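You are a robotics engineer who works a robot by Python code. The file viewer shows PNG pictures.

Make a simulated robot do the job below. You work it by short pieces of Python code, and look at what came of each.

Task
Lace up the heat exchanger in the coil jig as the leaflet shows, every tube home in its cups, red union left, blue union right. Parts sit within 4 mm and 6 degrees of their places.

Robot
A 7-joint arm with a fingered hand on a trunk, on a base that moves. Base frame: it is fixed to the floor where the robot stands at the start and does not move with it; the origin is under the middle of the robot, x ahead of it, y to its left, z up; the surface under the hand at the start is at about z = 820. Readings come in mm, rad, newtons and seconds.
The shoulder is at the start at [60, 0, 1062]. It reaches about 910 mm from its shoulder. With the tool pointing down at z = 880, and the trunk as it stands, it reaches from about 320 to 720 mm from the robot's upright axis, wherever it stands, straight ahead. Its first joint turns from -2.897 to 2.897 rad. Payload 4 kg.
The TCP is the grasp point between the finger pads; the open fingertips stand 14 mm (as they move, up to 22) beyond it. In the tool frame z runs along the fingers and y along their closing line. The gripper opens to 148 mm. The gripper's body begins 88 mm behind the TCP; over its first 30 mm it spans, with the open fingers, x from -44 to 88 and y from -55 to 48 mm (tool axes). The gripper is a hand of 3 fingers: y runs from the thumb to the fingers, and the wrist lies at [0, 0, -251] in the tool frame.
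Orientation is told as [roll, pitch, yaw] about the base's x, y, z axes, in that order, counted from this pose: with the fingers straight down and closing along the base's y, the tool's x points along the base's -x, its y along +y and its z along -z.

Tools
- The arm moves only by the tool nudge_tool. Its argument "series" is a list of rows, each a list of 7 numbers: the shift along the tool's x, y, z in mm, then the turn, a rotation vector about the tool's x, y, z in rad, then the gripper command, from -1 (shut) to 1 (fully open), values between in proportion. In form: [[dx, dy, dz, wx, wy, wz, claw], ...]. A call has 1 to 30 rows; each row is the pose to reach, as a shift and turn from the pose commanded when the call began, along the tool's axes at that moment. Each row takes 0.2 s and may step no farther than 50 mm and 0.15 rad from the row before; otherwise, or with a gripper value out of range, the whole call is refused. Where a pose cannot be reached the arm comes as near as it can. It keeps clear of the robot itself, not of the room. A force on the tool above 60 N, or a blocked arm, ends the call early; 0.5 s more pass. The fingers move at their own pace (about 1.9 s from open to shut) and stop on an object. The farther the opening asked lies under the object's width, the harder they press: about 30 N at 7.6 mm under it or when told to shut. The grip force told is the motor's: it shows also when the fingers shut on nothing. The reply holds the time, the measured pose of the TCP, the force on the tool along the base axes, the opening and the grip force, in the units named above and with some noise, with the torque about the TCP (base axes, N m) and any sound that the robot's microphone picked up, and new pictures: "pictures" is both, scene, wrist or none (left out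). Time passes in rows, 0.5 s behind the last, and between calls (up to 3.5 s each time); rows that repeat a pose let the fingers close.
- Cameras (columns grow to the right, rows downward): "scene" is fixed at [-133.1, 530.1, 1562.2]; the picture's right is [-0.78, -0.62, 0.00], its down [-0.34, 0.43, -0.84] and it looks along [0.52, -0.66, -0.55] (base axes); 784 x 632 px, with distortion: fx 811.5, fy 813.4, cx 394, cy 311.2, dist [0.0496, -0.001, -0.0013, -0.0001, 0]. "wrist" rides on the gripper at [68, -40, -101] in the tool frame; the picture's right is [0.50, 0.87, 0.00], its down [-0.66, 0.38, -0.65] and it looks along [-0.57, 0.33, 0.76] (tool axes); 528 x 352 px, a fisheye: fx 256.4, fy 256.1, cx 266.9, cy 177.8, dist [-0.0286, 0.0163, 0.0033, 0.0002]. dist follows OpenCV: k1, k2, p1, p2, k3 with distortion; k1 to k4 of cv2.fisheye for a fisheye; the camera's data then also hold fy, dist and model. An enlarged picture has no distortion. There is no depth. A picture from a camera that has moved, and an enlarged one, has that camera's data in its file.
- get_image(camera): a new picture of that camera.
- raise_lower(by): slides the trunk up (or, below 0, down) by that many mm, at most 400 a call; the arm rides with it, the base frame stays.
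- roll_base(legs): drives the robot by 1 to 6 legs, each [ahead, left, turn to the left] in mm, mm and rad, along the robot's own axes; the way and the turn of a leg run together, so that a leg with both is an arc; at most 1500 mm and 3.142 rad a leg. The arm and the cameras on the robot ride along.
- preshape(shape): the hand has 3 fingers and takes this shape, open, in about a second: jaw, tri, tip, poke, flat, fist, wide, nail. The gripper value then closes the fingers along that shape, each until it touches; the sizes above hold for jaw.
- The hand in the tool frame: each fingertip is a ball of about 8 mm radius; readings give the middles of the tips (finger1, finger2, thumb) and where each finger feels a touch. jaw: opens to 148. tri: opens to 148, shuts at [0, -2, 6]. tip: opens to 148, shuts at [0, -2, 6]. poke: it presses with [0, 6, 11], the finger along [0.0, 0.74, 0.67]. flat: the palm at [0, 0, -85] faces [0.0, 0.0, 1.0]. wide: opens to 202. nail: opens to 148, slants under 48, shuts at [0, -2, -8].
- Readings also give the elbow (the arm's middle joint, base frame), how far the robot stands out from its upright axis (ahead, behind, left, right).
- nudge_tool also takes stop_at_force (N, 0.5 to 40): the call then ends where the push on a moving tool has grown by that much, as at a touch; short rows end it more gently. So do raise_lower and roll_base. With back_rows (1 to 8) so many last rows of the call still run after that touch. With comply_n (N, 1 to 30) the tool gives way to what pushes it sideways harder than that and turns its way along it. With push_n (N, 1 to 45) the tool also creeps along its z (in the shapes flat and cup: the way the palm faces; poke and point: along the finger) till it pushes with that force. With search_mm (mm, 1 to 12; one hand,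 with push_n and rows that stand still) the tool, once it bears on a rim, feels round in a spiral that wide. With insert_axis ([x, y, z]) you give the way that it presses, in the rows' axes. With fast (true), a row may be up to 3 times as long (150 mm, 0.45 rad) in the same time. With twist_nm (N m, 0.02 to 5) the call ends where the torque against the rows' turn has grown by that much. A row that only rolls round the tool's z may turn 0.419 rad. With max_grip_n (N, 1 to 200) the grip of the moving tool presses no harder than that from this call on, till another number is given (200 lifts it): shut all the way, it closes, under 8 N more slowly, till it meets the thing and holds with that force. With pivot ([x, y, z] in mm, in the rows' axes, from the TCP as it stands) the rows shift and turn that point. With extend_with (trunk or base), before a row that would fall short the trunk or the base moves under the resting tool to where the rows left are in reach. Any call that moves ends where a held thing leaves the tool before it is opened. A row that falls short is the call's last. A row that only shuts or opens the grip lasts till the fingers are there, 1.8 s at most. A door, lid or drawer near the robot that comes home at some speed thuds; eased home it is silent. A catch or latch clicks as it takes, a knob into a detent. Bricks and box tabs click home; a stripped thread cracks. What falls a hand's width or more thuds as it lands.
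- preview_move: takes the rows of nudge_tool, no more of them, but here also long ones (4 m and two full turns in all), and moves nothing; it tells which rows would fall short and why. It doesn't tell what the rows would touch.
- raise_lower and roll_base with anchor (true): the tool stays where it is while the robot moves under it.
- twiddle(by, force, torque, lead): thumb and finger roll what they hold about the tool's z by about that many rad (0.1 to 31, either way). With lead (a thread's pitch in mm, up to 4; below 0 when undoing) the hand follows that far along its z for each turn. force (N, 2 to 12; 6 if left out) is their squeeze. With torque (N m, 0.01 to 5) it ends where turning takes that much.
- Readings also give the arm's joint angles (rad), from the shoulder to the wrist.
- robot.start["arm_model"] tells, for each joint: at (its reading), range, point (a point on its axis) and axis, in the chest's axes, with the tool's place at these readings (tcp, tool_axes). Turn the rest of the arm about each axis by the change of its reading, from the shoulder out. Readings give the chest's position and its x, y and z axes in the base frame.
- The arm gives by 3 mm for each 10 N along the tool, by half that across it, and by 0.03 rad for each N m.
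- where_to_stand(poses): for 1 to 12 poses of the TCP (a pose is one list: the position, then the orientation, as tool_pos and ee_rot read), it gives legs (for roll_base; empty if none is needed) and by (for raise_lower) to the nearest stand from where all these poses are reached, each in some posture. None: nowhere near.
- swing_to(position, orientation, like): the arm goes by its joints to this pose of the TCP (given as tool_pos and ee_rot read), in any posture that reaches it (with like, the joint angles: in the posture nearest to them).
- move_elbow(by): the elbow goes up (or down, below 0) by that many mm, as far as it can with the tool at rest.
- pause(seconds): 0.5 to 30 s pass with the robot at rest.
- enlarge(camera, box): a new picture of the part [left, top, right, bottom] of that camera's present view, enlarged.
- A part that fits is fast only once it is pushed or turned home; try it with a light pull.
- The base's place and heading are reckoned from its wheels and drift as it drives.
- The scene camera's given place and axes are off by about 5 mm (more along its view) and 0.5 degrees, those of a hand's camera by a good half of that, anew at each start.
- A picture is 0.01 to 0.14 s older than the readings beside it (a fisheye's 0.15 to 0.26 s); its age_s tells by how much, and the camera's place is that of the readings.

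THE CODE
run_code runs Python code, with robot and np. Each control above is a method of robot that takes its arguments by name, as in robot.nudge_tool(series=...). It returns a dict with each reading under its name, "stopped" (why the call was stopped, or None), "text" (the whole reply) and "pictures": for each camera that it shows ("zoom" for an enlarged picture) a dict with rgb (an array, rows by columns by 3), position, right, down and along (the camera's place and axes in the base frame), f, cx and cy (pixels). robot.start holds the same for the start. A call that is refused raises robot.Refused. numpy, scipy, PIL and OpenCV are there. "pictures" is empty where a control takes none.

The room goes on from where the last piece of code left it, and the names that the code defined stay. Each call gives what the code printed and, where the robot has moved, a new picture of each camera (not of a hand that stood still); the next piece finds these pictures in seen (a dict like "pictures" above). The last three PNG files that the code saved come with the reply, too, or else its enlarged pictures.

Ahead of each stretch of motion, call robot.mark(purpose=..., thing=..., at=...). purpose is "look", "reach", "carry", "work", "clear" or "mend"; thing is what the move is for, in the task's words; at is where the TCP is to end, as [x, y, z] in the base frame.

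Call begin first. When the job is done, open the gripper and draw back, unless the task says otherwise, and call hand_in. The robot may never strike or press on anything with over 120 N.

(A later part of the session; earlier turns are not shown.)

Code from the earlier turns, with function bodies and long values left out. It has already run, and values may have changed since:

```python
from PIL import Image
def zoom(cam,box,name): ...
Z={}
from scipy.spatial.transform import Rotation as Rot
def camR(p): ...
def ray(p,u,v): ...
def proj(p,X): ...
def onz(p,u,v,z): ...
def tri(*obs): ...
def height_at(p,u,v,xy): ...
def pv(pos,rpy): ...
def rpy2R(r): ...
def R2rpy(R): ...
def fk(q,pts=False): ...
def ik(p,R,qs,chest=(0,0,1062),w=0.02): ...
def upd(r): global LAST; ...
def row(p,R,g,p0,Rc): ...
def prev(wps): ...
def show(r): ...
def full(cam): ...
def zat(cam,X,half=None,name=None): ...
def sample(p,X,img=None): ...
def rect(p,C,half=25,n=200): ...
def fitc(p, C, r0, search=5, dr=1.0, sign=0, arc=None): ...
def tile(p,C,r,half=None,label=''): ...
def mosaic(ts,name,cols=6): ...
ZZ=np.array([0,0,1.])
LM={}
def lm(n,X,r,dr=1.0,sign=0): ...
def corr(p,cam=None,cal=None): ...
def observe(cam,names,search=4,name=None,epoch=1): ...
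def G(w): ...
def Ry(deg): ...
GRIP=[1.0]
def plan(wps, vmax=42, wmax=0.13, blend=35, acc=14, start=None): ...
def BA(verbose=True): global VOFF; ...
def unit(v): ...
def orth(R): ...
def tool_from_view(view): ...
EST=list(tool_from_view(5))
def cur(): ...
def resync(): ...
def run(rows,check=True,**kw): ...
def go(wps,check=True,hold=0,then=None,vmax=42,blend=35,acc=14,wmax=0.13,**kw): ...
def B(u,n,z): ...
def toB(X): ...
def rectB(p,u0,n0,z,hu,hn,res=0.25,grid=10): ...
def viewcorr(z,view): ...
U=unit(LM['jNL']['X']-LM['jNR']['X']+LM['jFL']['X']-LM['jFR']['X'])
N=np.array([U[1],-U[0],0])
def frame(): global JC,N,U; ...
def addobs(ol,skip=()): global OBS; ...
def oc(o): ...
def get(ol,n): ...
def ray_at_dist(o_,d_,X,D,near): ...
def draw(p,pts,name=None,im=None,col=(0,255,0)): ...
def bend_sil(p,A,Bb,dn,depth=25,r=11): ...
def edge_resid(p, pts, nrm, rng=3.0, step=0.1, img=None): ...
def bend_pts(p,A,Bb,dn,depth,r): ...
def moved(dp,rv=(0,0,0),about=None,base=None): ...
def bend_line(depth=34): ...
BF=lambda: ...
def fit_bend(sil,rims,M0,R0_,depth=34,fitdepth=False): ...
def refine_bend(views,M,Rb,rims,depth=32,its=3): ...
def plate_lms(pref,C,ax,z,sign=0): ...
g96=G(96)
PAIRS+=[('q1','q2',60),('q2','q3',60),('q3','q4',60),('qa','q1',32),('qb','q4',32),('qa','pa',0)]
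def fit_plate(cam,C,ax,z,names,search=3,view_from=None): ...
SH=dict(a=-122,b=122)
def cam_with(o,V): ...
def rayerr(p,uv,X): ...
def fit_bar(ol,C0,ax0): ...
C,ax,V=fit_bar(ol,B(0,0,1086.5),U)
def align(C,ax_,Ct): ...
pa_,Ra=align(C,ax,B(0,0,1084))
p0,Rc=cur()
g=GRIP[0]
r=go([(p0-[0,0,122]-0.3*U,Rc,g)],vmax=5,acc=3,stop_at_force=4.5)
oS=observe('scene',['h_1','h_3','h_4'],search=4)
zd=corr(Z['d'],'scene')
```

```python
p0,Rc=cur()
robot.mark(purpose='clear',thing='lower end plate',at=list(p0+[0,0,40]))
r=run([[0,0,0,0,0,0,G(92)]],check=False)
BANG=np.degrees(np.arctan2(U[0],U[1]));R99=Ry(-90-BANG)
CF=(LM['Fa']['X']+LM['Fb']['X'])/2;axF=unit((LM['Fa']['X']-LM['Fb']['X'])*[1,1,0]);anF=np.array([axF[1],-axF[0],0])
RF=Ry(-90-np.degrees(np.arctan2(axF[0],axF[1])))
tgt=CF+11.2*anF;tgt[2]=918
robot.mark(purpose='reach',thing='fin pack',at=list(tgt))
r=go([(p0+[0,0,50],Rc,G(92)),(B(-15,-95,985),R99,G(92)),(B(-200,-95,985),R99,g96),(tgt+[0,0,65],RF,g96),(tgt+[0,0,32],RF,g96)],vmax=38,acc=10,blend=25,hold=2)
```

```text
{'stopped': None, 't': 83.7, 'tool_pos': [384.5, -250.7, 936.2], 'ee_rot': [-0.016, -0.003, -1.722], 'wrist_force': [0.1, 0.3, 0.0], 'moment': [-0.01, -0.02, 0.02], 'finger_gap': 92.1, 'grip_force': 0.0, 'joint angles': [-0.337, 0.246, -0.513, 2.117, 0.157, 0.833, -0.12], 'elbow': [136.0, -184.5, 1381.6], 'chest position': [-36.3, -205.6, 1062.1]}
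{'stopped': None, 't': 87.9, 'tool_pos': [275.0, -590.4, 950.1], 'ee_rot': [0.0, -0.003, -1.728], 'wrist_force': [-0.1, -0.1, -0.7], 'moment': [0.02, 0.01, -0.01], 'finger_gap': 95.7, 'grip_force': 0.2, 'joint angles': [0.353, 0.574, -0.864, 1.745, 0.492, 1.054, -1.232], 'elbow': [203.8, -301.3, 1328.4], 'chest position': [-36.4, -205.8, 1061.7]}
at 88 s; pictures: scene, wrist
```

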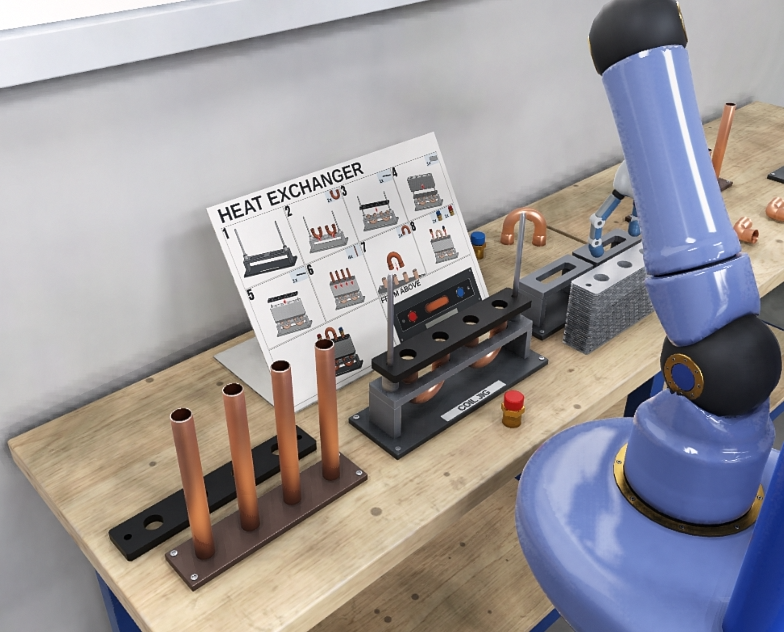

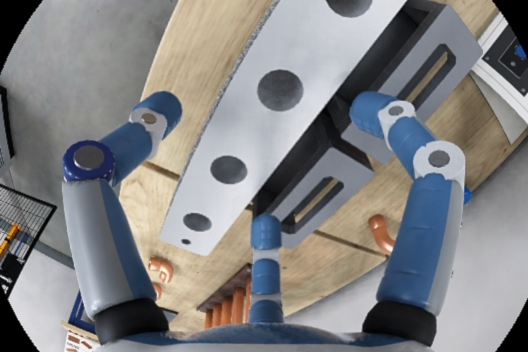

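```python
oW=observe('wrist',['F2','F3','F4','Fb'],search=4)
plate_lms('L',B(0,0,0),U,932.5)
oS=observe('scene',['L1','L2','L3','L4'],search=3)
for o in oS: print(o['n'],toB(onz(*oc(o),932.5)))
addobs(oW);BA(False);frame();VW=oW[0]['view']
pv_,Rv=tool_from_view(VW);print(toB(pv_),R2rpy(Rv)*1000,toB(EST[0]),R2rpy(EST[1])*1000)
```

```text
F2 [ 270.68 -557.15  930.79] [1.95 1.15 0.  ] 11.6
F3 [ 260.68 -616.16  930.77] [1.6  1.35 0.  ] 11.5
F4 [ 250.82 -675.52  930.76] [1.5 1.2 0. ] 11.55
Fb [ 245.49 -707.05  930.73] [1.4 1.2 0. ] 4.35
L1 [ 357.46 -337.83  932.5 ] [0.95 0.25 0.  ] 11.55
L2 [ 367.21 -278.68  932.5 ] [0.9 0.2 0. ] 11.55
L3 [ 377.   -219.44  932.5 ] [0.9  0.25 0.  ] 11.55
L4 [ 386.74 -160.09  932.5 ] [0.85 0.4  0.  ] 11.55
L1 [-89.6   0.9 932.5]
L2 [-29.66   0.86 932.5 ]
L3 [ 30.39   0.85 932.5 ]
L4 [ 90.53   0.77 932.5 ]
wrist [ 0.07 -0.01 -1.06 -1.22 -1.8  -1.58] sd [0.59 1.16 1.3  1.41 1.17 1.17]
scene [-0.36 -0.04  7.1   0.97  3.86 -1.22] sd [1.52 1.81 1.33 1.21 1.27 1.11]
rms 0.076 worst [('rNR', 2, 0.27), ('c3', 2, 0.27), ('p4', 2, 0.18), ('pa', 2, 0.18), ('F2', 1, 0.16)]
views {13: array([-0.34, -0.16,  0.24,  0.74, -0.48, -0.51]), 18: array([ 0.27, -0.49,  0.42,  1.2 ,  0.19, -2.41]), 23: array([-1.02,  0.24,  0.22,  0.09,  0.69, -1.88])} {}
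[-352.23  -39.36  950.19] [   -0.58    -3.35 -1728.  ] [-351.38  -40.34  950.  ] [    0.       0.   -1734.13]
at 88 s; pictures: obs_wrist.png, obs_scene.png
```

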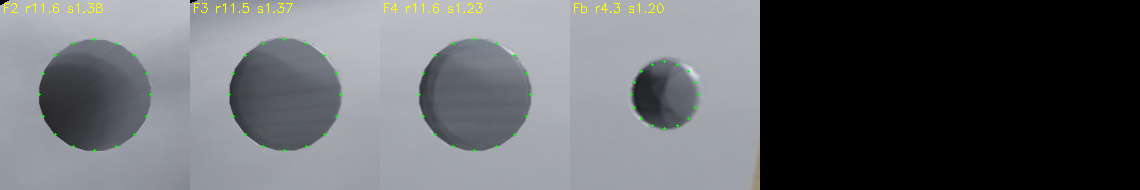

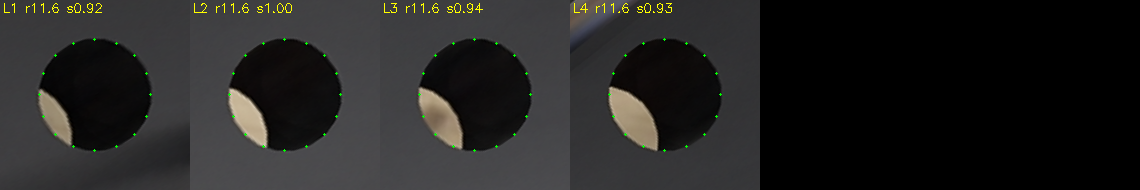

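```python
EST[0],EST[1]=pv_,Rv
CF=(LM['Fa']['X']+LM['Fb']['X'])/2
tgt=CF+11.0*anF;tgt[2]=917
r=go([(tgt+[0,0,25],RF,G(94)),(tgt,RF,G(88))],vmax=16,acc=8,blend=4,then=[G(44)]*7,max_grip_n=14)
print(r['fingertips'],r.get('touch'),r.get('mean force'))
```

```text
{'stopped': None, 't': 91.2, 'tool_pos': [275.7, -589.0, 916.3], 'ee_rot': [0.003, 0.006, -1.737], 'wrist_force': [1.5, -0.5, 2.6], 'moment': [-0.02, -0.01, 0.04], 'finger_gap': 58.0, 'grip_force': 13.9, 'joint angles': [0.386, 0.618, -0.817, 1.784, 0.541, 0.979, -1.26], 'elbow': [211.7, -310.3, 1322.2], 'chest position': [-36.2, -205.7, 1061.8]}
[[24.8, 16.8, 4.4], [-25.6, 17.8, 5.4], [0.2, -40.8, 6.6]] [[25.0, 12.5, 4.9], [-25.7, 12.0, 5.4], [-0.3, -36.0, 6.7]] [0.67, -0.15, 0.22]
at 91 s; pictures: scene, wrist
```

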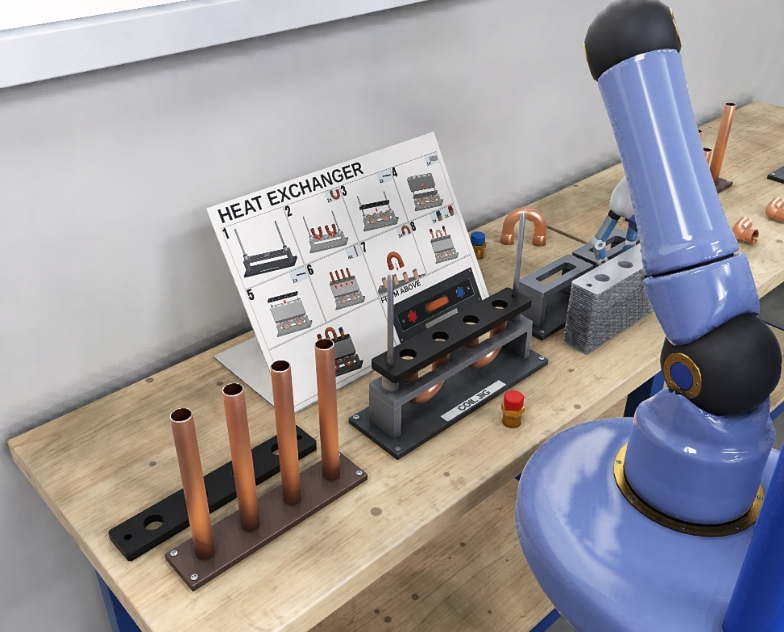

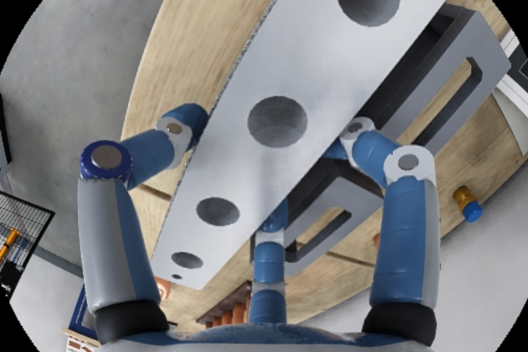

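```python
p0,Rc=cur()
robot.mark(purpose='carry',thing='fin pack',at=list(B(0,11,1029)))
r=go([(p0+[0,0,15],Rc,GRIP[0])],vmax=6,acc=3,hold=2)
print(r['fingertips'],r.get('touch'),r.get('mean force'))
full('scene');zat('scene',[B(-280,-50,890)],name='s1');
```

```text
{'stopped': None, 't': 92.7, 'tool_pos': [275.5, -589.5, 930.7], 'ee_rot': [0.005, 0.006, -1.737], 'wrist_force': [-0.3, -0.1, -4.2], 'moment': [-0.03, -0.06, -0.03], 'finger_gap': 58.7, 'grip_force': 13.9, 'joint angles': [0.375, 0.593, -0.831, 1.772, 0.518, 1.009, -1.243], 'elbow': [209.0, -308.3, 1328.5], 'chest position': [-36.2, -205.9, 1061.7]}
[[24.8, 16.3, 5.8], [-25.8, 14.5, 3.5], [0.2, -41.6, 6.0]] [[24.4, 11.1, 5.1], [-26.1, 11.1, 5.1], [-0.3, -36.1, 6.2]] [0.03, 0.28, -3.59]
at 93 s; pictures: scene, wrist, s1.png
```

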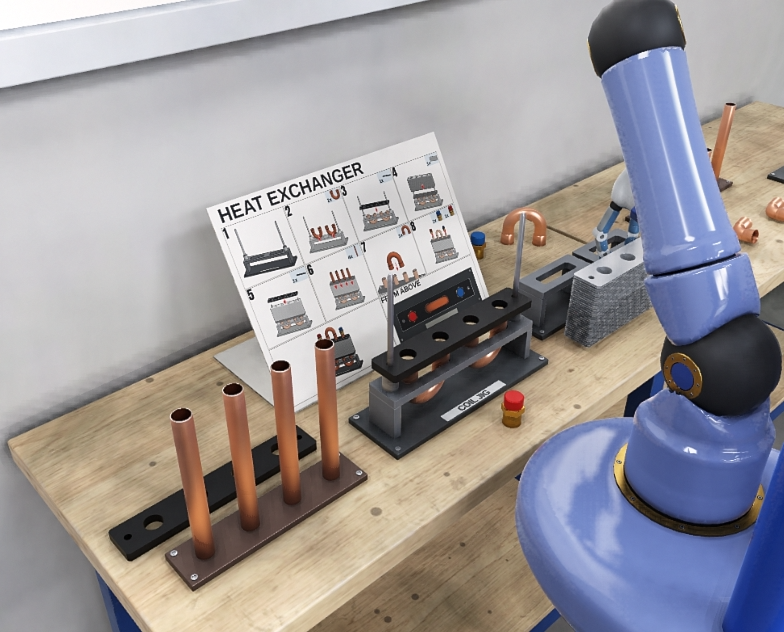

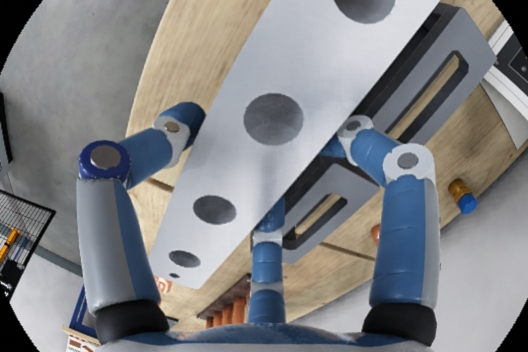

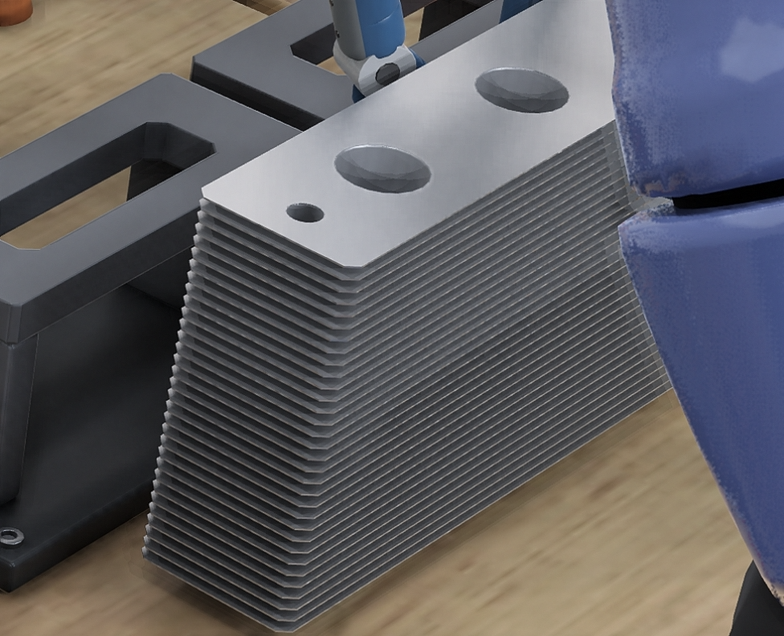

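```python
p0,Rc=cur();g=GRIP[0]
r=go([(B(-345,-38,1020),Rc,g),(B(-300,-25,1192),R99,g),(B(0,11.5,1192),R99,g),(B(0,11.5,1173),R99,g)],vmax=32,acc=7,blend=28,hold=3)
print(r['fingertips'],r.get('touch'),r.get('mean force'))
```

```text
{'stopped': None, 't': 98.0, 'tool_pos': [383.6, -252.6, 1174.3], 'ee_rot': [0.002, 0.006, -1.738], 'wrist_force': [1.2, -0.2, -3.6], 'moment': [-0.01, -0.01, -0.04], 'finger_gap': 59.3, 'grip_force': 13.8, 'joint angles': [-0.504, 0.002, -0.639, 1.607, 0.007, 1.532, 0.033], 'elbow': [60.7, -209.5, 1399.7], 'chest position': [-36.2, -205.6, 1062.3]}
[[26.5, 15.5, 5.1], [-25.5, 16.1, 4.7], [0.2, -41.6, 6.0]] [[25.9, 9.9, 5.3], [-26.1, 10.6, 4.6], [1.1, -37.1, 6.5]] [-0.06, 0.01, -4.24]
at 98 s; pictures: scene, wrist
```

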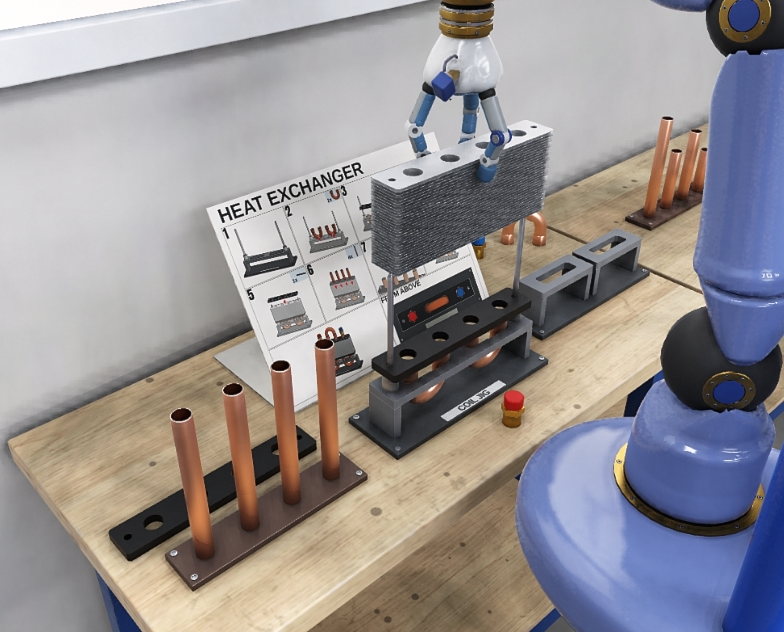

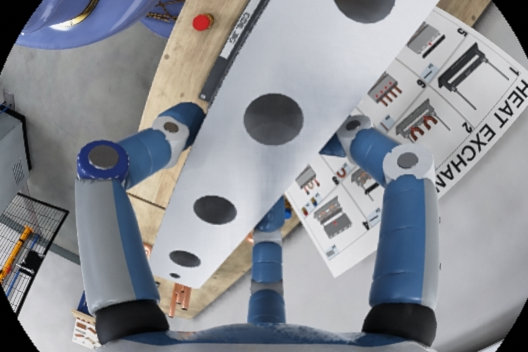

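```python
plate_lms('h_',B(0,0,0),U,1187.5,1)
oS=observe('scene',['h_a','h_3','h_4','h_b'],search=6)
oW=observe('wrist',['h_a','h_1','h_2','red','jNR'],search=5)
```

```text
h_a [ 350.26 -370.34 1187.5 ] [-1.8 -0.4  0. ] 4.55
h_3 [ 375.21 -220.61 1187.5 ] [-1.55 -0.65  0.  ] 11.65
h_4 [ 384.81 -161.11 1187.5 ] [-1.7  -0.35  0.  ] 11.4
h_b [ 390.31 -129.88 1187.5 ] [-1.4 -0.7  0. ] 4.5
h_a [ 349.61 -373.09 1187.5 ] [-2.45 -3.15  0.  ] 4.55
h_1 [ 354.86 -341.07 1187.5 ] [-2.4 -2.7  0. ] 11.7
h_2 [ 364.71 -281.01 1187.5 ] [-2.3  -1.85  0.  ] 11.65
red [ 270.87 -247.78  865.09] [-1.8  0.1  0. ] 12.25
jNR [ 306.24 -388.66  832.14] [-0.3 -0.8  0. ] 4.0
at 98 s; pictures: obs_scene.png, obs_wrist.png
```

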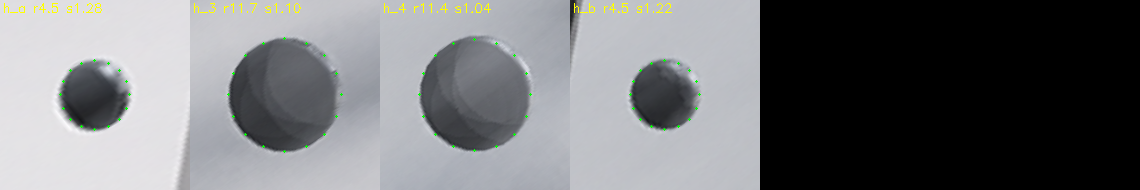

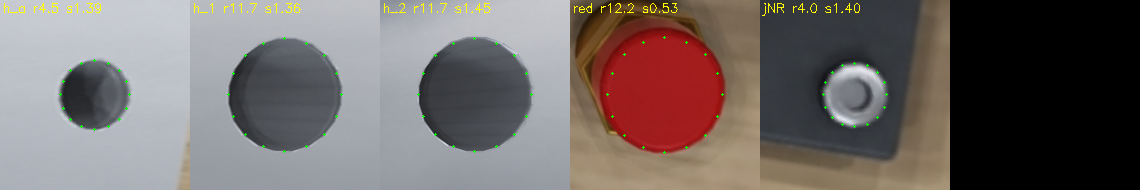

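```python
get(oW,'red')['w']=0.3
for o in oS: o['w']=0.6
C,ax,V=fit_bar(oS+oW,B(0,0,1187.5),U)
def pack_corners(C,ax_,roll=0,H=110.4):
    an_=unit(np.cross(ax_,ZZ));up=np.cross(an_,ax_);R_=Rot.from_rotvec(roll*ax_).as_matrix();an_=R_@an_;up=R_@up
    cs=[(135,21),(132,24),(135,-21),(132,-24),(-135,-21),(-132,-24)]
    return np.array([C+a*ax_+b*an_-h_*up for h_ in (0,H) for a,b in cs])
Pc=pack_corners(C,ax)
z1=corr(zat('scene',[B(120,0,1130)]));z2=corr(zat('scene',[B(-120,0,1130)]))
draw(z1,Pc,'s1',col=(255,0,0));draw(z2,Pc,'s2',col=(255,0,0));print(proj(z1,Pc),proj(z2,Pc))
```

```text
err/sig [('h_a', 's', 0.2), ('h_3', 's', 0.2), ('h_4', 's', 0.6), ('h_b', 's', 0.3), ('h_a', 'w', 0.1), ('h_1', 'w', 0.0), ('h_2', 'w', 0.2), ('red', 'w', 2.1), ('jNR', 'w', 0.5)] 
V [ 0.57 -0.79  0.84 -0.08 -0.72  0.64] sd [0.48 0.74 0.37 1.55 1.28]
C [  -0.31   -1.99 1187.78] a [-122.31   -2.02 1187.71] b [ 121.69   -1.96 1187.84]
[[ 251.15   30.6 ]
 [ 252.76   21.34]
 [ 403.85  101.33]
 [ 427.36  101.87]
 [1345.76 -256.4 ]
 [1348.11 -249.19]
 [ 257.93  548.13]
 [ 259.42  537.54]
 [ 401.06  628.59]
 [ 423.07  629.19]
 [1291.55  216.99]
 [1293.59  225.34]] [[-561.07  364.77]
 [-559.46  355.49]
 [-408.13  435.6 ]
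 [-384.59  436.14]
 [ 535.23   77.33]
 [ 537.58   84.55]
 [-554.27  883.09]
 [-552.78  872.48]
 [-410.93  963.68]
 [-388.89  964.27]
 [ 480.93  551.44]
 [ 482.97  559.8 ]]
at 98 s; pictures: s1.png, s2.png
```

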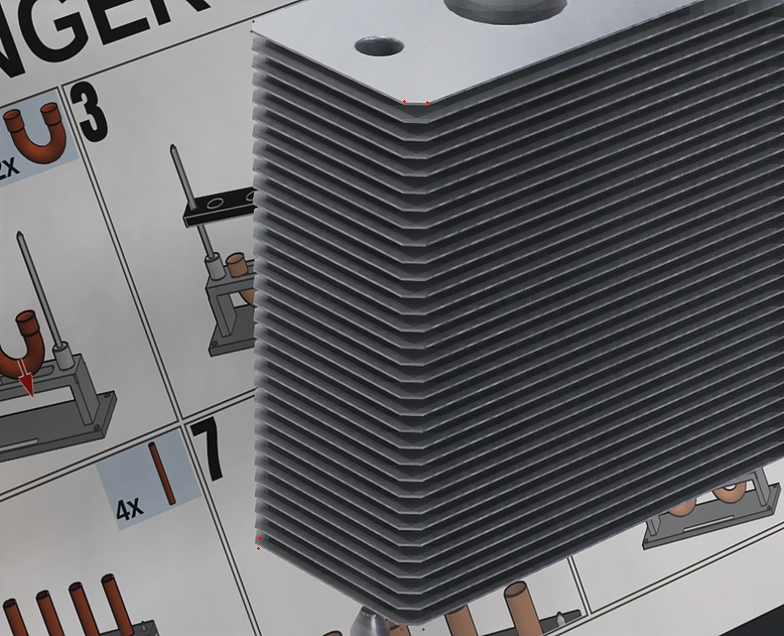

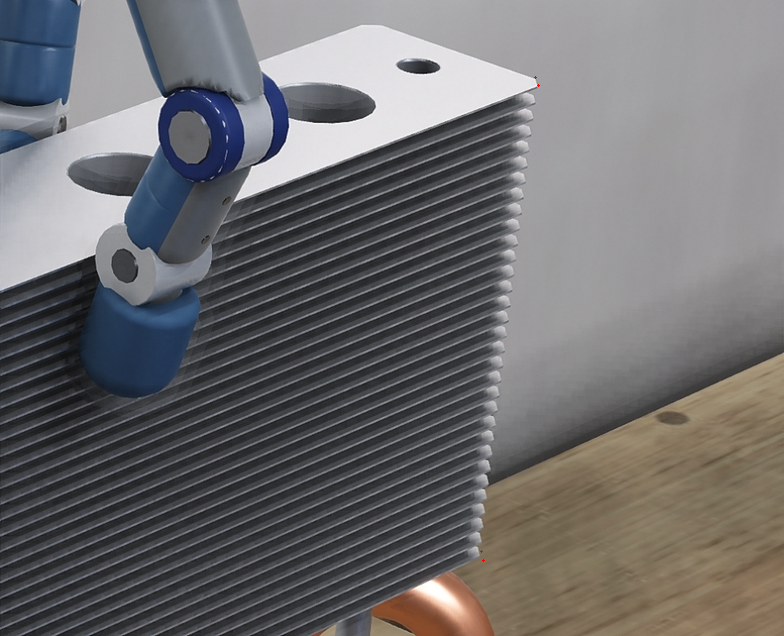

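```python
# bottom leans 0.6 mm to +n: turn it back about the top line
rv=np.cross(ax,U); test=Rot.from_rotvec(0.005*U).apply(-110*ZZ)@N; rv=rv-np.sign(test)*0.005*U
pa_,Ra=moved(B(0,0.1,1184)-C,rv,C);g=GRIP[0]
p0,Rc=cur()
zs_=[0,3,6,9,12,16]+list(np.linspace(22,138,22))+[141,143.5]
rows=[row(pa_-[0,0,z],Ra,g,p0,Rc) for z in zs_]
r=run(rows,stop_at_force=6)
print(r['fingertips'],r.get('touch'),r.get('mean force'))
full('scene');zat('scene',[B(0,0,985)],half=110,name='s1');
```

```text
{'stopped': "stopped in row 30: the force on the tool changed by as much as was asked; the commanded pose now lies on the row's line, as far along as the tool got", 't': 105.2, 'tool_pos': [385.5, -251.0, 1029.6], 'ee_rot': [0.001, 0.005, -1.739], 'wrist_force': [-0.3, -0.6, -1.6], 'moment': [0.0, 0.0, 0.0], 'finger_gap': 59.6, 'grip_force': 14.1, 'joint angles': [-0.461, 0.087, -0.623, 1.977, 0.063, 1.094, -0.023], 'elbow': [88.2, -198.2, 1398.7], 'chest position': [-36.3, -205.7, 1062.3]}

[[25.5, 14.9, 4.5], [-25.9, 16.1, 4.2], [-0.4, -43.3, 6.0]] [[26.3, 9.5, 5.0], [-25.8, 10.4, 3.0], [0.1, -38.3, 6.5]] None
at 105 s; pictures: scene, wrist, s1.png
```

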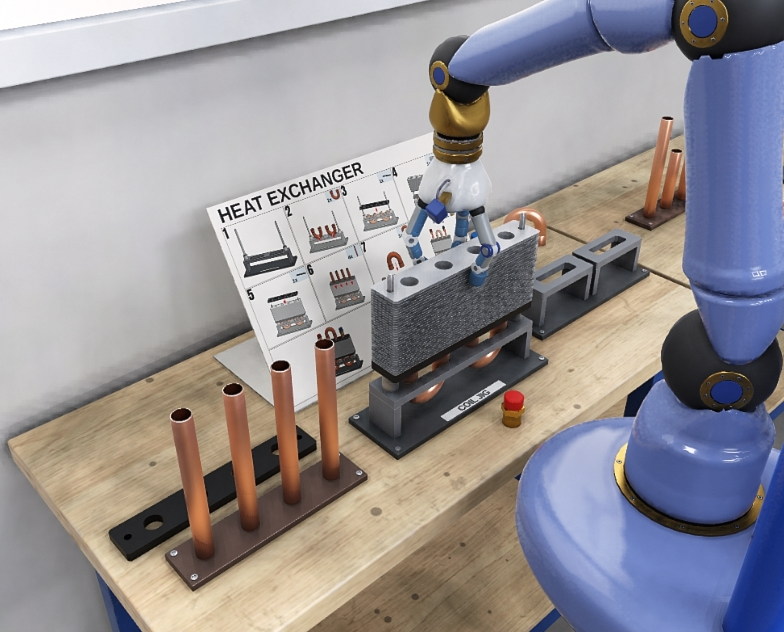

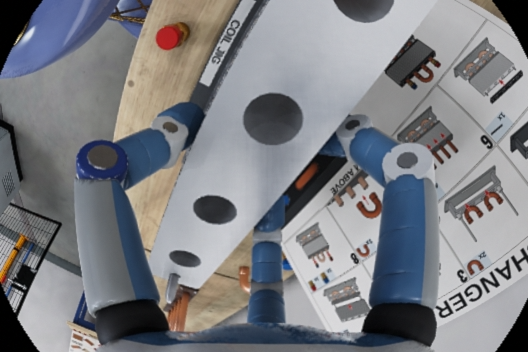

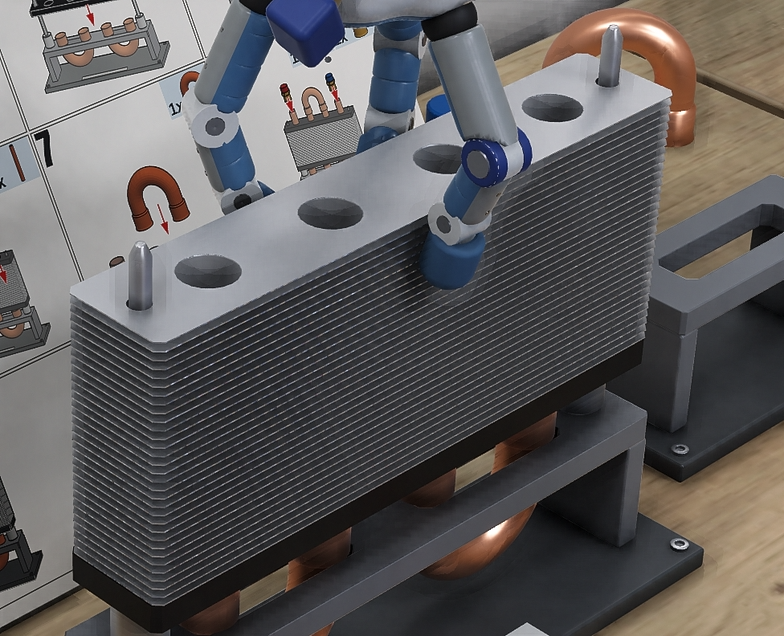

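```python
zs=corr(zat('scene',[B(0,0,985)],half=110));wc=corr(full('wrist'),'wrist');resync();p0,Rc=cur()
for nm,a,b in [('thumb knuckle',(478,158),(103,157)),('thumb dist',(444,223),(170,128)),('f1 knuckle',(213,126),(407,160))]:
    X,e_=tri((zs,*a),(wc,*b));print(nm,Rc.T@(X-p0),e_)
print('ring radius',30/zs['f']*np.linalg.norm(p0-zs['position']))
C,ax,ol=fit_plate('scene',B(352,59.3,0),unit(U-0.016*N),832.6,'a4b',search=3)
print(toB(C),np.arctan2(ax@N,ax@U));CR,axR=C,ax
zr=corr(zat('scene',[B(340,20,832)],half=120));b=rectB(zr,340,20,830,150,80);Image.fromarray((255*(b/255.)**0.6).astype(np.uint8)).save('r.png')
```

```text
thumb knuckle [ 10.75 -63.67 -48.76] [0.78 0.78]
thumb dist [  9.09 -49.55 -17.13] [0.07 0.07]
f1 knuckle [ 54.02  21.86 -42.35] [0.59 0.59]
ring radius 11.090337185041697
h_a [469.39 -32.71 832.6 ] [-0.3  -0.15  0.  ] 4.35
h_4 [500.54 177.2  832.6 ] [-0.25  0.05  0.  ] 11.55
h_b [505.29 208.95 832.6 ] [-0.2   0.15  0.  ] 4.5
res [ 0.    0.   -0.02 -0.03  0.02  0.03] scale 1.0011647462431907
[351.94  59.05 832.6 ] -0.015820863607225573
at 105 s; pictures: obs_scene.png, r.png
```

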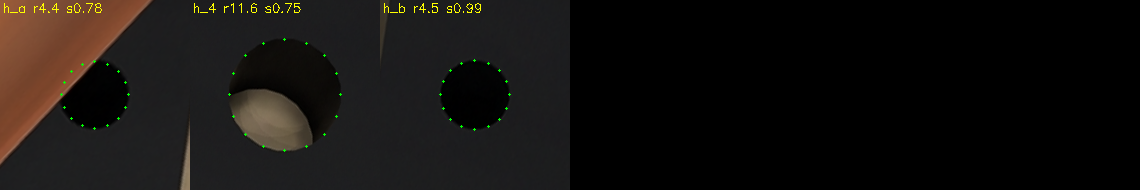

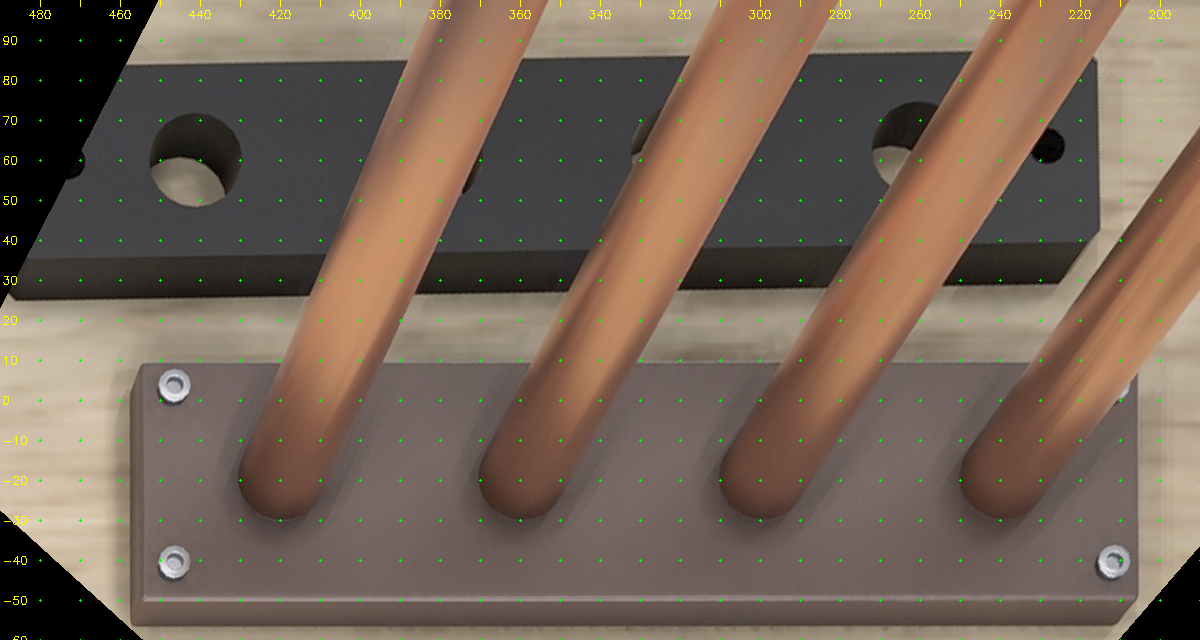

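```python
p0,Rc=cur()
robot.mark(purpose='clear',thing='fin pack',at=list(p0+[0,0,70]))
g81=G(81)
r=run([[0,0,0,0,0,0,G(84)]],check=False)
anR=np.array([axR[1],-axR[0],0])
RR_=Rot.from_rotvec(0.012*axR).as_matrix()@Ry(-90-np.degrees(np.arctan2(axR[0],axR[1])))
tgtR=CR-14*axR+11.6*anR;tgtR[2]=835.5
robot.mark(purpose='reach',thing='upper end plate',at=list(tgtR))
up=RR_[:,2]*0
r=go([(p0+[0,0,80],Rc,G(84)),(B(200,75,1105),RR_,g81),(tgtR+[0,0,250]+2*N,RR_,g81),(tgtR+[0,0,22],RR_,g81)],vmax=36,acc=9,blend=25,hold=2)
print(r['fingertips'],r.get('touch'))
```

```text
{'stopped': None, 't': 106.7, 'tool_pos': [385.5, -250.9, 1029.4], 'ee_rot': [0.001, 0.005, -1.739], 'wrist_force': [-0.2, -0.9, -0.2], 'moment': [0.0, 0.0, 0.0], 'finger_gap': 84.2, 'grip_force': 0.1, 'joint angles': [-0.461, 0.089, -0.623, 1.977, 0.063, 1.093, -0.023], 'elbow': [88.2, -198.2, 1398.7], 'chest position': [-36.4, -205.6, 1062.3]}
{'stopped': None, 't': 111.9, 'tool_pos': [495.2, 74.6, 855.0], 'ee_rot': [-0.016, -0.005, -1.719], 'wrist_force': [0.9, 0.5, 0.0], 'moment': [0.05, -0.01, 0.03], 'finger_gap': 80.9, 'grip_force': 0.0, 'joint angles': [-0.738, 0.838, -0.332, 1.393, 0.304, 0.977, 0.483], 'elbow': [236.0, -30.3, 1260.5], 'chest position': [-36.3, -205.5, 1062.2]}
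[[42.4, 24.0, 5.7], [-42.4, 24.2, 5.6], [0.4, -49.0, 5.9]] None
at 112 s; pictures: scene, wrist
```

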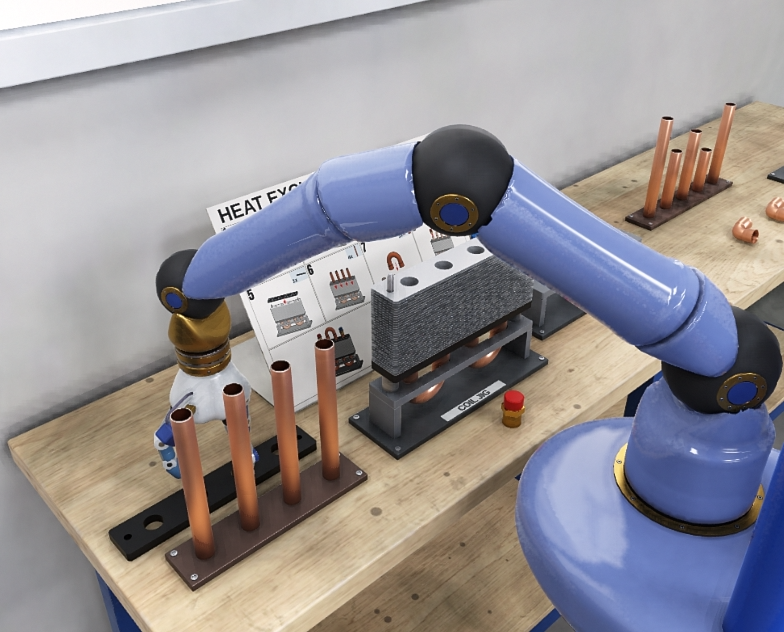

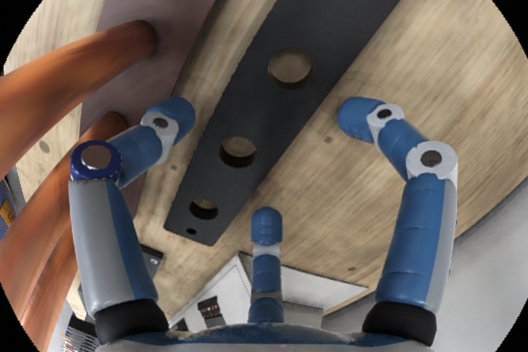

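```python
plate_lms('R',CR,axR,832.6)
PAIRS+=[('R1','R2',60),('R2','R3',60),('R3','R4',60),('Ra','R1',32),('Rb','R4',32),('Ra','pa',0)]
oS=observe('scene',['Ra','R4','Rb'],search=2)
oW=observe('wrist',['Ra','R1','R2','R3','jFL'],search=4)
addobs(oS);addobs(oW);BA(False);frame();VW=oW[0]['view']
pv_,Rv=tool_from_view(VW);print(toB(pv_),R2rpy(Rv)*1000,toB(EST[0]),R2rpy(EST[1])*1000)
for n in ('Ra','R2','R3','Rb'): print(n,toB(LM[n]['X']))
```

```text
Ra [469.41 -32.72 832.6 ] [ 0.   -0.15  0.  ] 4.35
R4 [500.55 177.18 832.6 ] [0.   0.05 0.  ] 11.55
Rb [505.3  208.88 832.6 ] [0.05 0.1  0.  ] 4.5
Ra [468.81 -31.27 832.6 ] [-0.6  1.3  0. ] 4.45
R1 [473.41   0.38 832.6 ] [-0.7  1.3  0. ] 11.55
R2 [482.22  59.68 832.6 ] [-0.7   1.25  0.  ] 11.55
R3 [490.99 118.93 832.6 ] [-0.75  1.15  0.  ] 11.6
jFL [ 436.28 -109.92  832.12] [-0.95  1.4   0.  ] 4.0
wrist [ 0.26  0.16 -0.96 -1.27 -1.42 -1.95] sd [0.57 1.15 1.28 1.33 1.11 1.09]
scene [-0.39  0.13  7.17  1.06  3.64 -1.45] sd [1.46 1.78 1.22 1.16 1.2  0.97]
rms 0.075 worst [('c3', 2, 0.28), ('rNR', 2, 0.27), ('pa', 2, 0.21), ('p4', 2, 0.19), ('p3', 2, 0.16)]
views {18: array([ 0.24, -0.73,  0.28,  1.36, -0.01, -2.36]), 23: array([-0.91,  0.02,  0.04,  0.21,  0.64, -1.78]), 29: array([-0.14,  0.63,  0.37, -0.32,  0.91, -0.71])} {}
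[339.22  70.9  855.5 ] [  -17.05    -6.41 -1720.43] [337.79  71.04 857.5 ] [  -12.       0.   -1718.19]
Ra [229.83  61.13 832.63]
R2 [321.84  59.54 832.57]
R3 [381.84  58.5  832.56]
Rb [473.86  57.42 832.53]
at 112 s; pictures: obs_scene.png, obs_wrist.png
```

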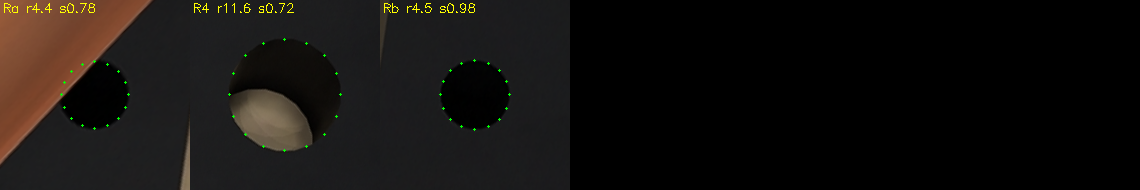

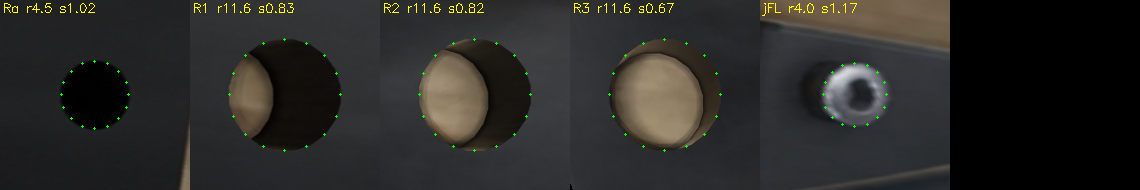

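```python
EST[0],EST[1]=pv_,Rv
Rt=Rot.from_rotvec(0.014*axR).as_matrix()@Ry(-90-np.degrees(np.arctan2(axR[0],axR[1])))
tgt=B(339,70.6,835.5)
r=go([(tgt,Rt,g81)],vmax=5,acc=3,stop_at_force=3)
print(r['fingertips'],r.get('touch'))
r=run([[0,0,0,0,0,0,G(50)]]*7,check=False,max_grip_n=8)
print(r['fingertips'],r.get('touch'))
```

```text
{'stopped': None, 't': 113.5, 'tool_pos': [495.1, 73.3, 835.3], 'ee_rot': [-0.01, -0.001, -1.712], 'wrist_force': [-0.5, 0.1, -0.2], 'moment': [0.0, -0.02, 0.03], 'finger_gap': 80.9, 'grip_force': 0.0, 'joint angles': [-0.731, 0.862, -0.319, 1.414, 0.312, 0.923, 0.466], 'elbow': [237.9, -28.4, 1255.0], 'chest position': [-36.3, -205.5, 1062.2]}
[[42.4, 24.0, 5.7], [-42.4, 24.2, 5.6], [0.4, -49.0, 5.9]] [[40.6, 27.8, 14.5], None, None]
{'stopped': None, 't': 115.7, 'tool_pos': [495.2, 73.2, 835.1], 'ee_rot': [-0.01, -0.001, -1.712], 'wrist_force': [0.9, -0.5, 0.4], 'moment': [-0.01, 0.03, -0.01], 'finger_gap': 61.8, 'grip_force': 8.3, 'joint angles': [-0.731, 0.862, -0.319, 1.414, 0.312, 0.923, 0.466], 'elbow': [237.9, -28.4, 1255.0], 'chest position': [-36.2, -205.5, 1062.2]}
[[31.4, 18.7, 5.2], [-30.8, 18.4, 5.2], [0.3, -40.3, 6.0]] [[31.8, 13.4, 5.1], [-31.8, 13.6, 5.1], [-0.1, -34.6, 5.3]]
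at 116 s; pictures: scene, wrist
```

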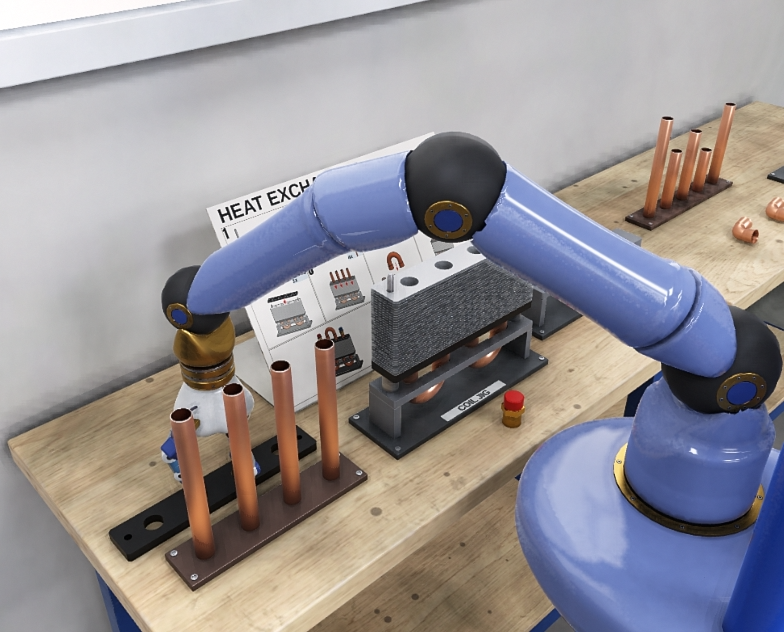

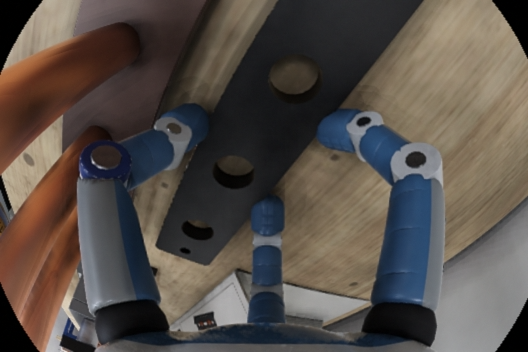

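```python
p0,Rc=cur();g=GRIP[0]
robot.mark(purpose='carry',thing='upper end plate',at=list(B(-13,11,1058)))
r=go([(p0+[0,0,30],Rc,g)],vmax=9,acc=3)
print(r['fingertips'],r.get('touch'))
if all(t is not None for t in r['touch']) and abs(r['touch'][0][2]-r['touch'][1][2])<2.5:
    Rj=Rot.from_rotvec([0,0,np.arctan2(axR@N,axR@U)]).as_matrix()@Rc
    r=go([(B(335,80,960),Rc,g),(B(320,80,1112),Rj,g),(B(-13,11,1112),Rj,g),(B(-13,11,1092),Rj,g)],vmax=32,acc=7,blend=25,hold=3)
    print(r['fingertips'],r.get('touch'),r.get('mean force'))
```

```text
{'stopped': None, 't': 117.6, 'tool_pos': [495.7, 71.3, 865.8], 'ee_rot': [-0.014, 0.006, -1.713], 'wrist_force': [0.7, 0.2, -1.3], 'moment': [-0.04, -0.04, 0.01], 'finger_gap': 62.2, 'grip_force': 7.7, 'joint angles': [-0.73, 0.813, -0.325, 1.401, 0.3, 0.984, 0.473], 'elbow': [232.6, -35.6, 1272.0], 'chest position': [-36.2, -205.4, 1062.2]}
[[30.9, 17.1, 5.1], [-30.8, 18.4, 5.2], [-0.2, -42.3, 6.3]] [[30.6, 11.2, 4.8], [-30.6, 11.7, 4.6], [0.6, -36.2, 6.5]]
{'stopped': None, 't': 123.1, 'tool_pos': [379.8, -266.7, 1090.8], 'ee_rot': [-0.014, 0.004, -1.73], 'wrist_force': [0.2, 0.1, -1.9], 'moment': [-0.02, -0.03, -0.01], 'finger_gap': 62.0, 'grip_force': 8.0, 'joint angles': [-0.415, 0.031, -0.602, 1.836, 0.021, 1.295, -0.035], 'elbow': [70.7, -206.9, 1397.9], 'chest position': [-36.3, -205.6, 1062.0]}
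[[30.9, 17.1, 5.1], [-29.6, 18.6, 5.2], [-0.5, -41.0, 5.8]] [[30.3, 12.8, 5.1], [-29.3, 12.4, 4.6], [0.1, -35.4, 6.0]] [-0.3, 0.22, -1.28]
at 123 s; pictures: scene, wrist
```

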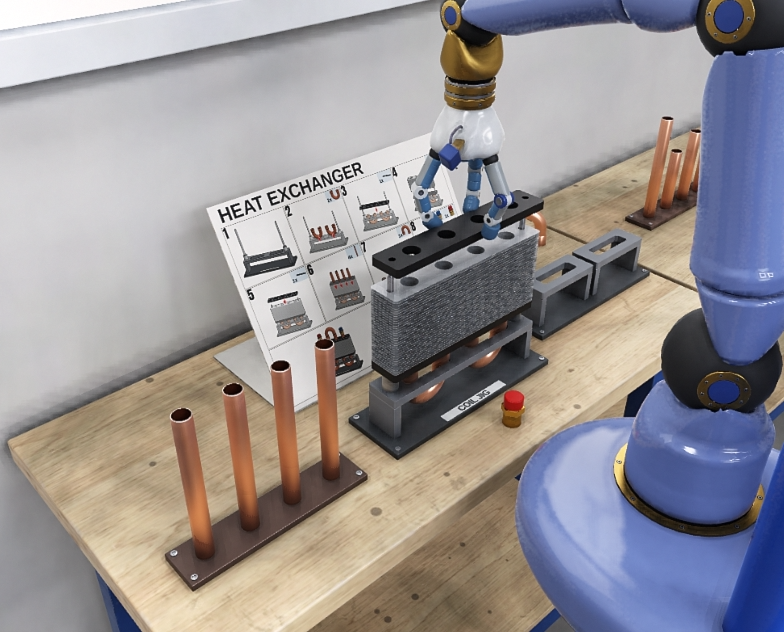

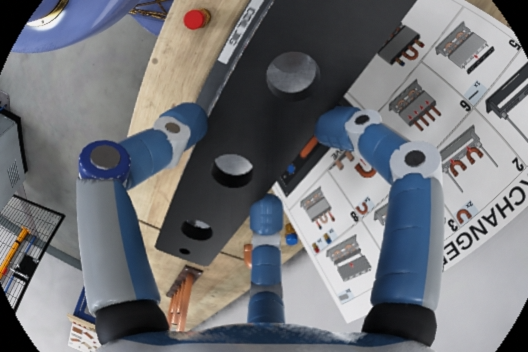

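```python
plate_lms('h_',B(0,0,0),U,1087.5)
plate_lms('K',B(0,0,0),U,1042.8,1)
oK=observe('scene',['K1','K2','K3','K4'],search=3,name='oK')
for o in oK: print(o['n'],toB(onz(*oc(o),1042.8)))
oS=observe('scene',['h_a','h_3','h_4','h_b'],search=7)
oW=observe('wrist',['h_a','h_1','h_2','h_3','red'],search=5)
get(oW,'red')['w']=0.3
C,ax,V=fit_bar(oS+oW,B(0,0,1087.5),U)
```

```text
K1 [ 358.18 -338.35 1042.8 ] [ 0.75 -0.25  0.  ] 11.5
K2 [ 367.94 -279.04 1042.8 ] [ 0.8  -0.15  0.  ] 11.55
K3 [ 377.6  -219.79 1042.8 ] [ 0.75 -0.1   0.  ] 11.55
K4 [ 387.35 -160.58 1042.8 ] [ 0.8 -0.1  0. ] 11.55
K1 [ -90.13    0.78 1042.8 ]
K2 [ -30.02    0.81 1042.8 ]
K3 [  30.02    0.76 1042.8 ]
K4 [  90.03    0.81 1042.8 ]
h_a [ 353.45 -372.63 1087.5 ] [ 1.2  -2.95  0.  ] 4.4
h_3 [ 375.65 -220.19 1087.5 ] [-1.2 -0.5  0. ] 11.55
h_4 [ 384.45 -160.18 1087.5 ] [-2.1  0.3  0. ] 11.55
h_b [ 389.08 -128.25 1087.5 ] [-2.65  0.65  0.  ] 4.45
h_a [ 351.65 -373.78 1087.5 ] [-0.6 -4.1  0. ] 4.55
h_1 [ 356.73 -341.2  1087.5 ] [-0.7 -3.1  0. ] 11.75
h_2 [ 365.99 -280.94 1087.5 ] [-1.15 -2.05  0.  ] 11.7
h_3 [ 375.2  -221.24 1087.5 ] [-1.65 -1.55  0.  ] 11.6
red [ 271.2  -248.48  865.09] [-1.65 -0.8   0.  ] 12.25
err/sig [('h_a', 's', 0.1), ('h_3', 's', 0.4), ('h_4', 's', 0.3), ('h_b', 's', 0.1), ('h_a', 'w', 0.3), ('h_1', 'w', 0.5), ('h_2', 'w', 0.2), ('h_3', 'w', 0.1), ('red', 'w', 0.5)] 
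V [ 0.82 -0.26  0.18  0.19  1.18  1.45] sd [0.3  0.45 0.29 0.94 0.83]
C [  -1.23   -0.32 1087.34] a [-123.23    0.51 1088.38] b [ 120.76   -1.14 1086.29]
at 123 s; pictures: oK.png, obs_scene.png, obs_wrist.png
```

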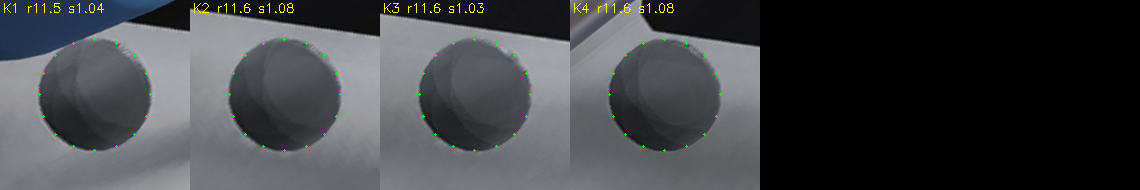

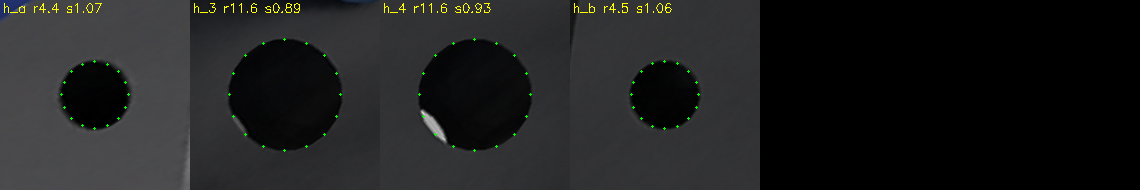

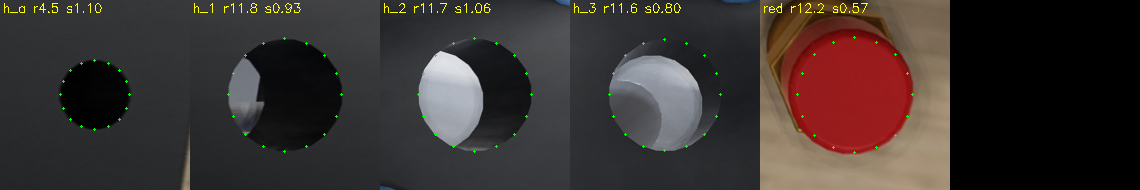

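```python
pa_,Ra=align(C,ax,B(0,0.5,1085));g=GRIP[0]
r=go([(pa_,Ra,g),(pa_-[0,0,33],Ra,g)],vmax=4,wmax=0.02,acc=2,blend=1,stop_at_force=4)
print(r['fingertips'],r.get('touch'),r.get('mean force'))
full('scene');zat('scene',[B(0,0,1050)],half=100,name='s1');
plate_lms('T',B(0,0,0),U,1054.8)
oK=observe('scene',['T3','T4'],search=3,name='oK')
for o in oK: print(o['n'],toB(onz(*oc(o),1054.8)))
```

```text
{'stopped': "stopped in row 11: the force on the tool changed by as much as was asked; the commanded pose now lies on the row's line, as far along as the tool got", 't': 126.0, 'tool_pos': [380.2, -266.1, 1058.8], 'ee_rot': [-0.015, 0.015, -1.738], 'wrist_force': [0.7, -0.3, -1.6], 'moment': [-0.03, -0.03, 0.03], 'finger_gap': 62.0, 'grip_force': 7.7, 'joint angles': [-0.401, 0.058, -0.602, 1.913, 0.051, 1.197, -0.052], 'elbow': [79.0, -204.6, 1395.9], 'chest position': [-36.3, -205.6, 1062.0]}

[[30.9, 17.1, 5.1], [-29.6, 18.6, 5.2], [-0.5, -41.0, 5.8]] [[30.4, 12.2, 5.9], [-29.9, 11.6, 5.0], [0.4, -35.7, 6.4]] None
T3 [ 377.25 -219.54 1054.8 ] [0.4  0.15 0.  ] 11.5
T4 [ 387.1  -160.23 1054.8 ] [0.55 0.25 0.  ] 11.5
T3 [  30.21    0.37 1054.8 ]
T4 [  90.34    0.5  1054.8 ]
at 126 s; pictures: scene, wrist, s1.png, oK.png
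```

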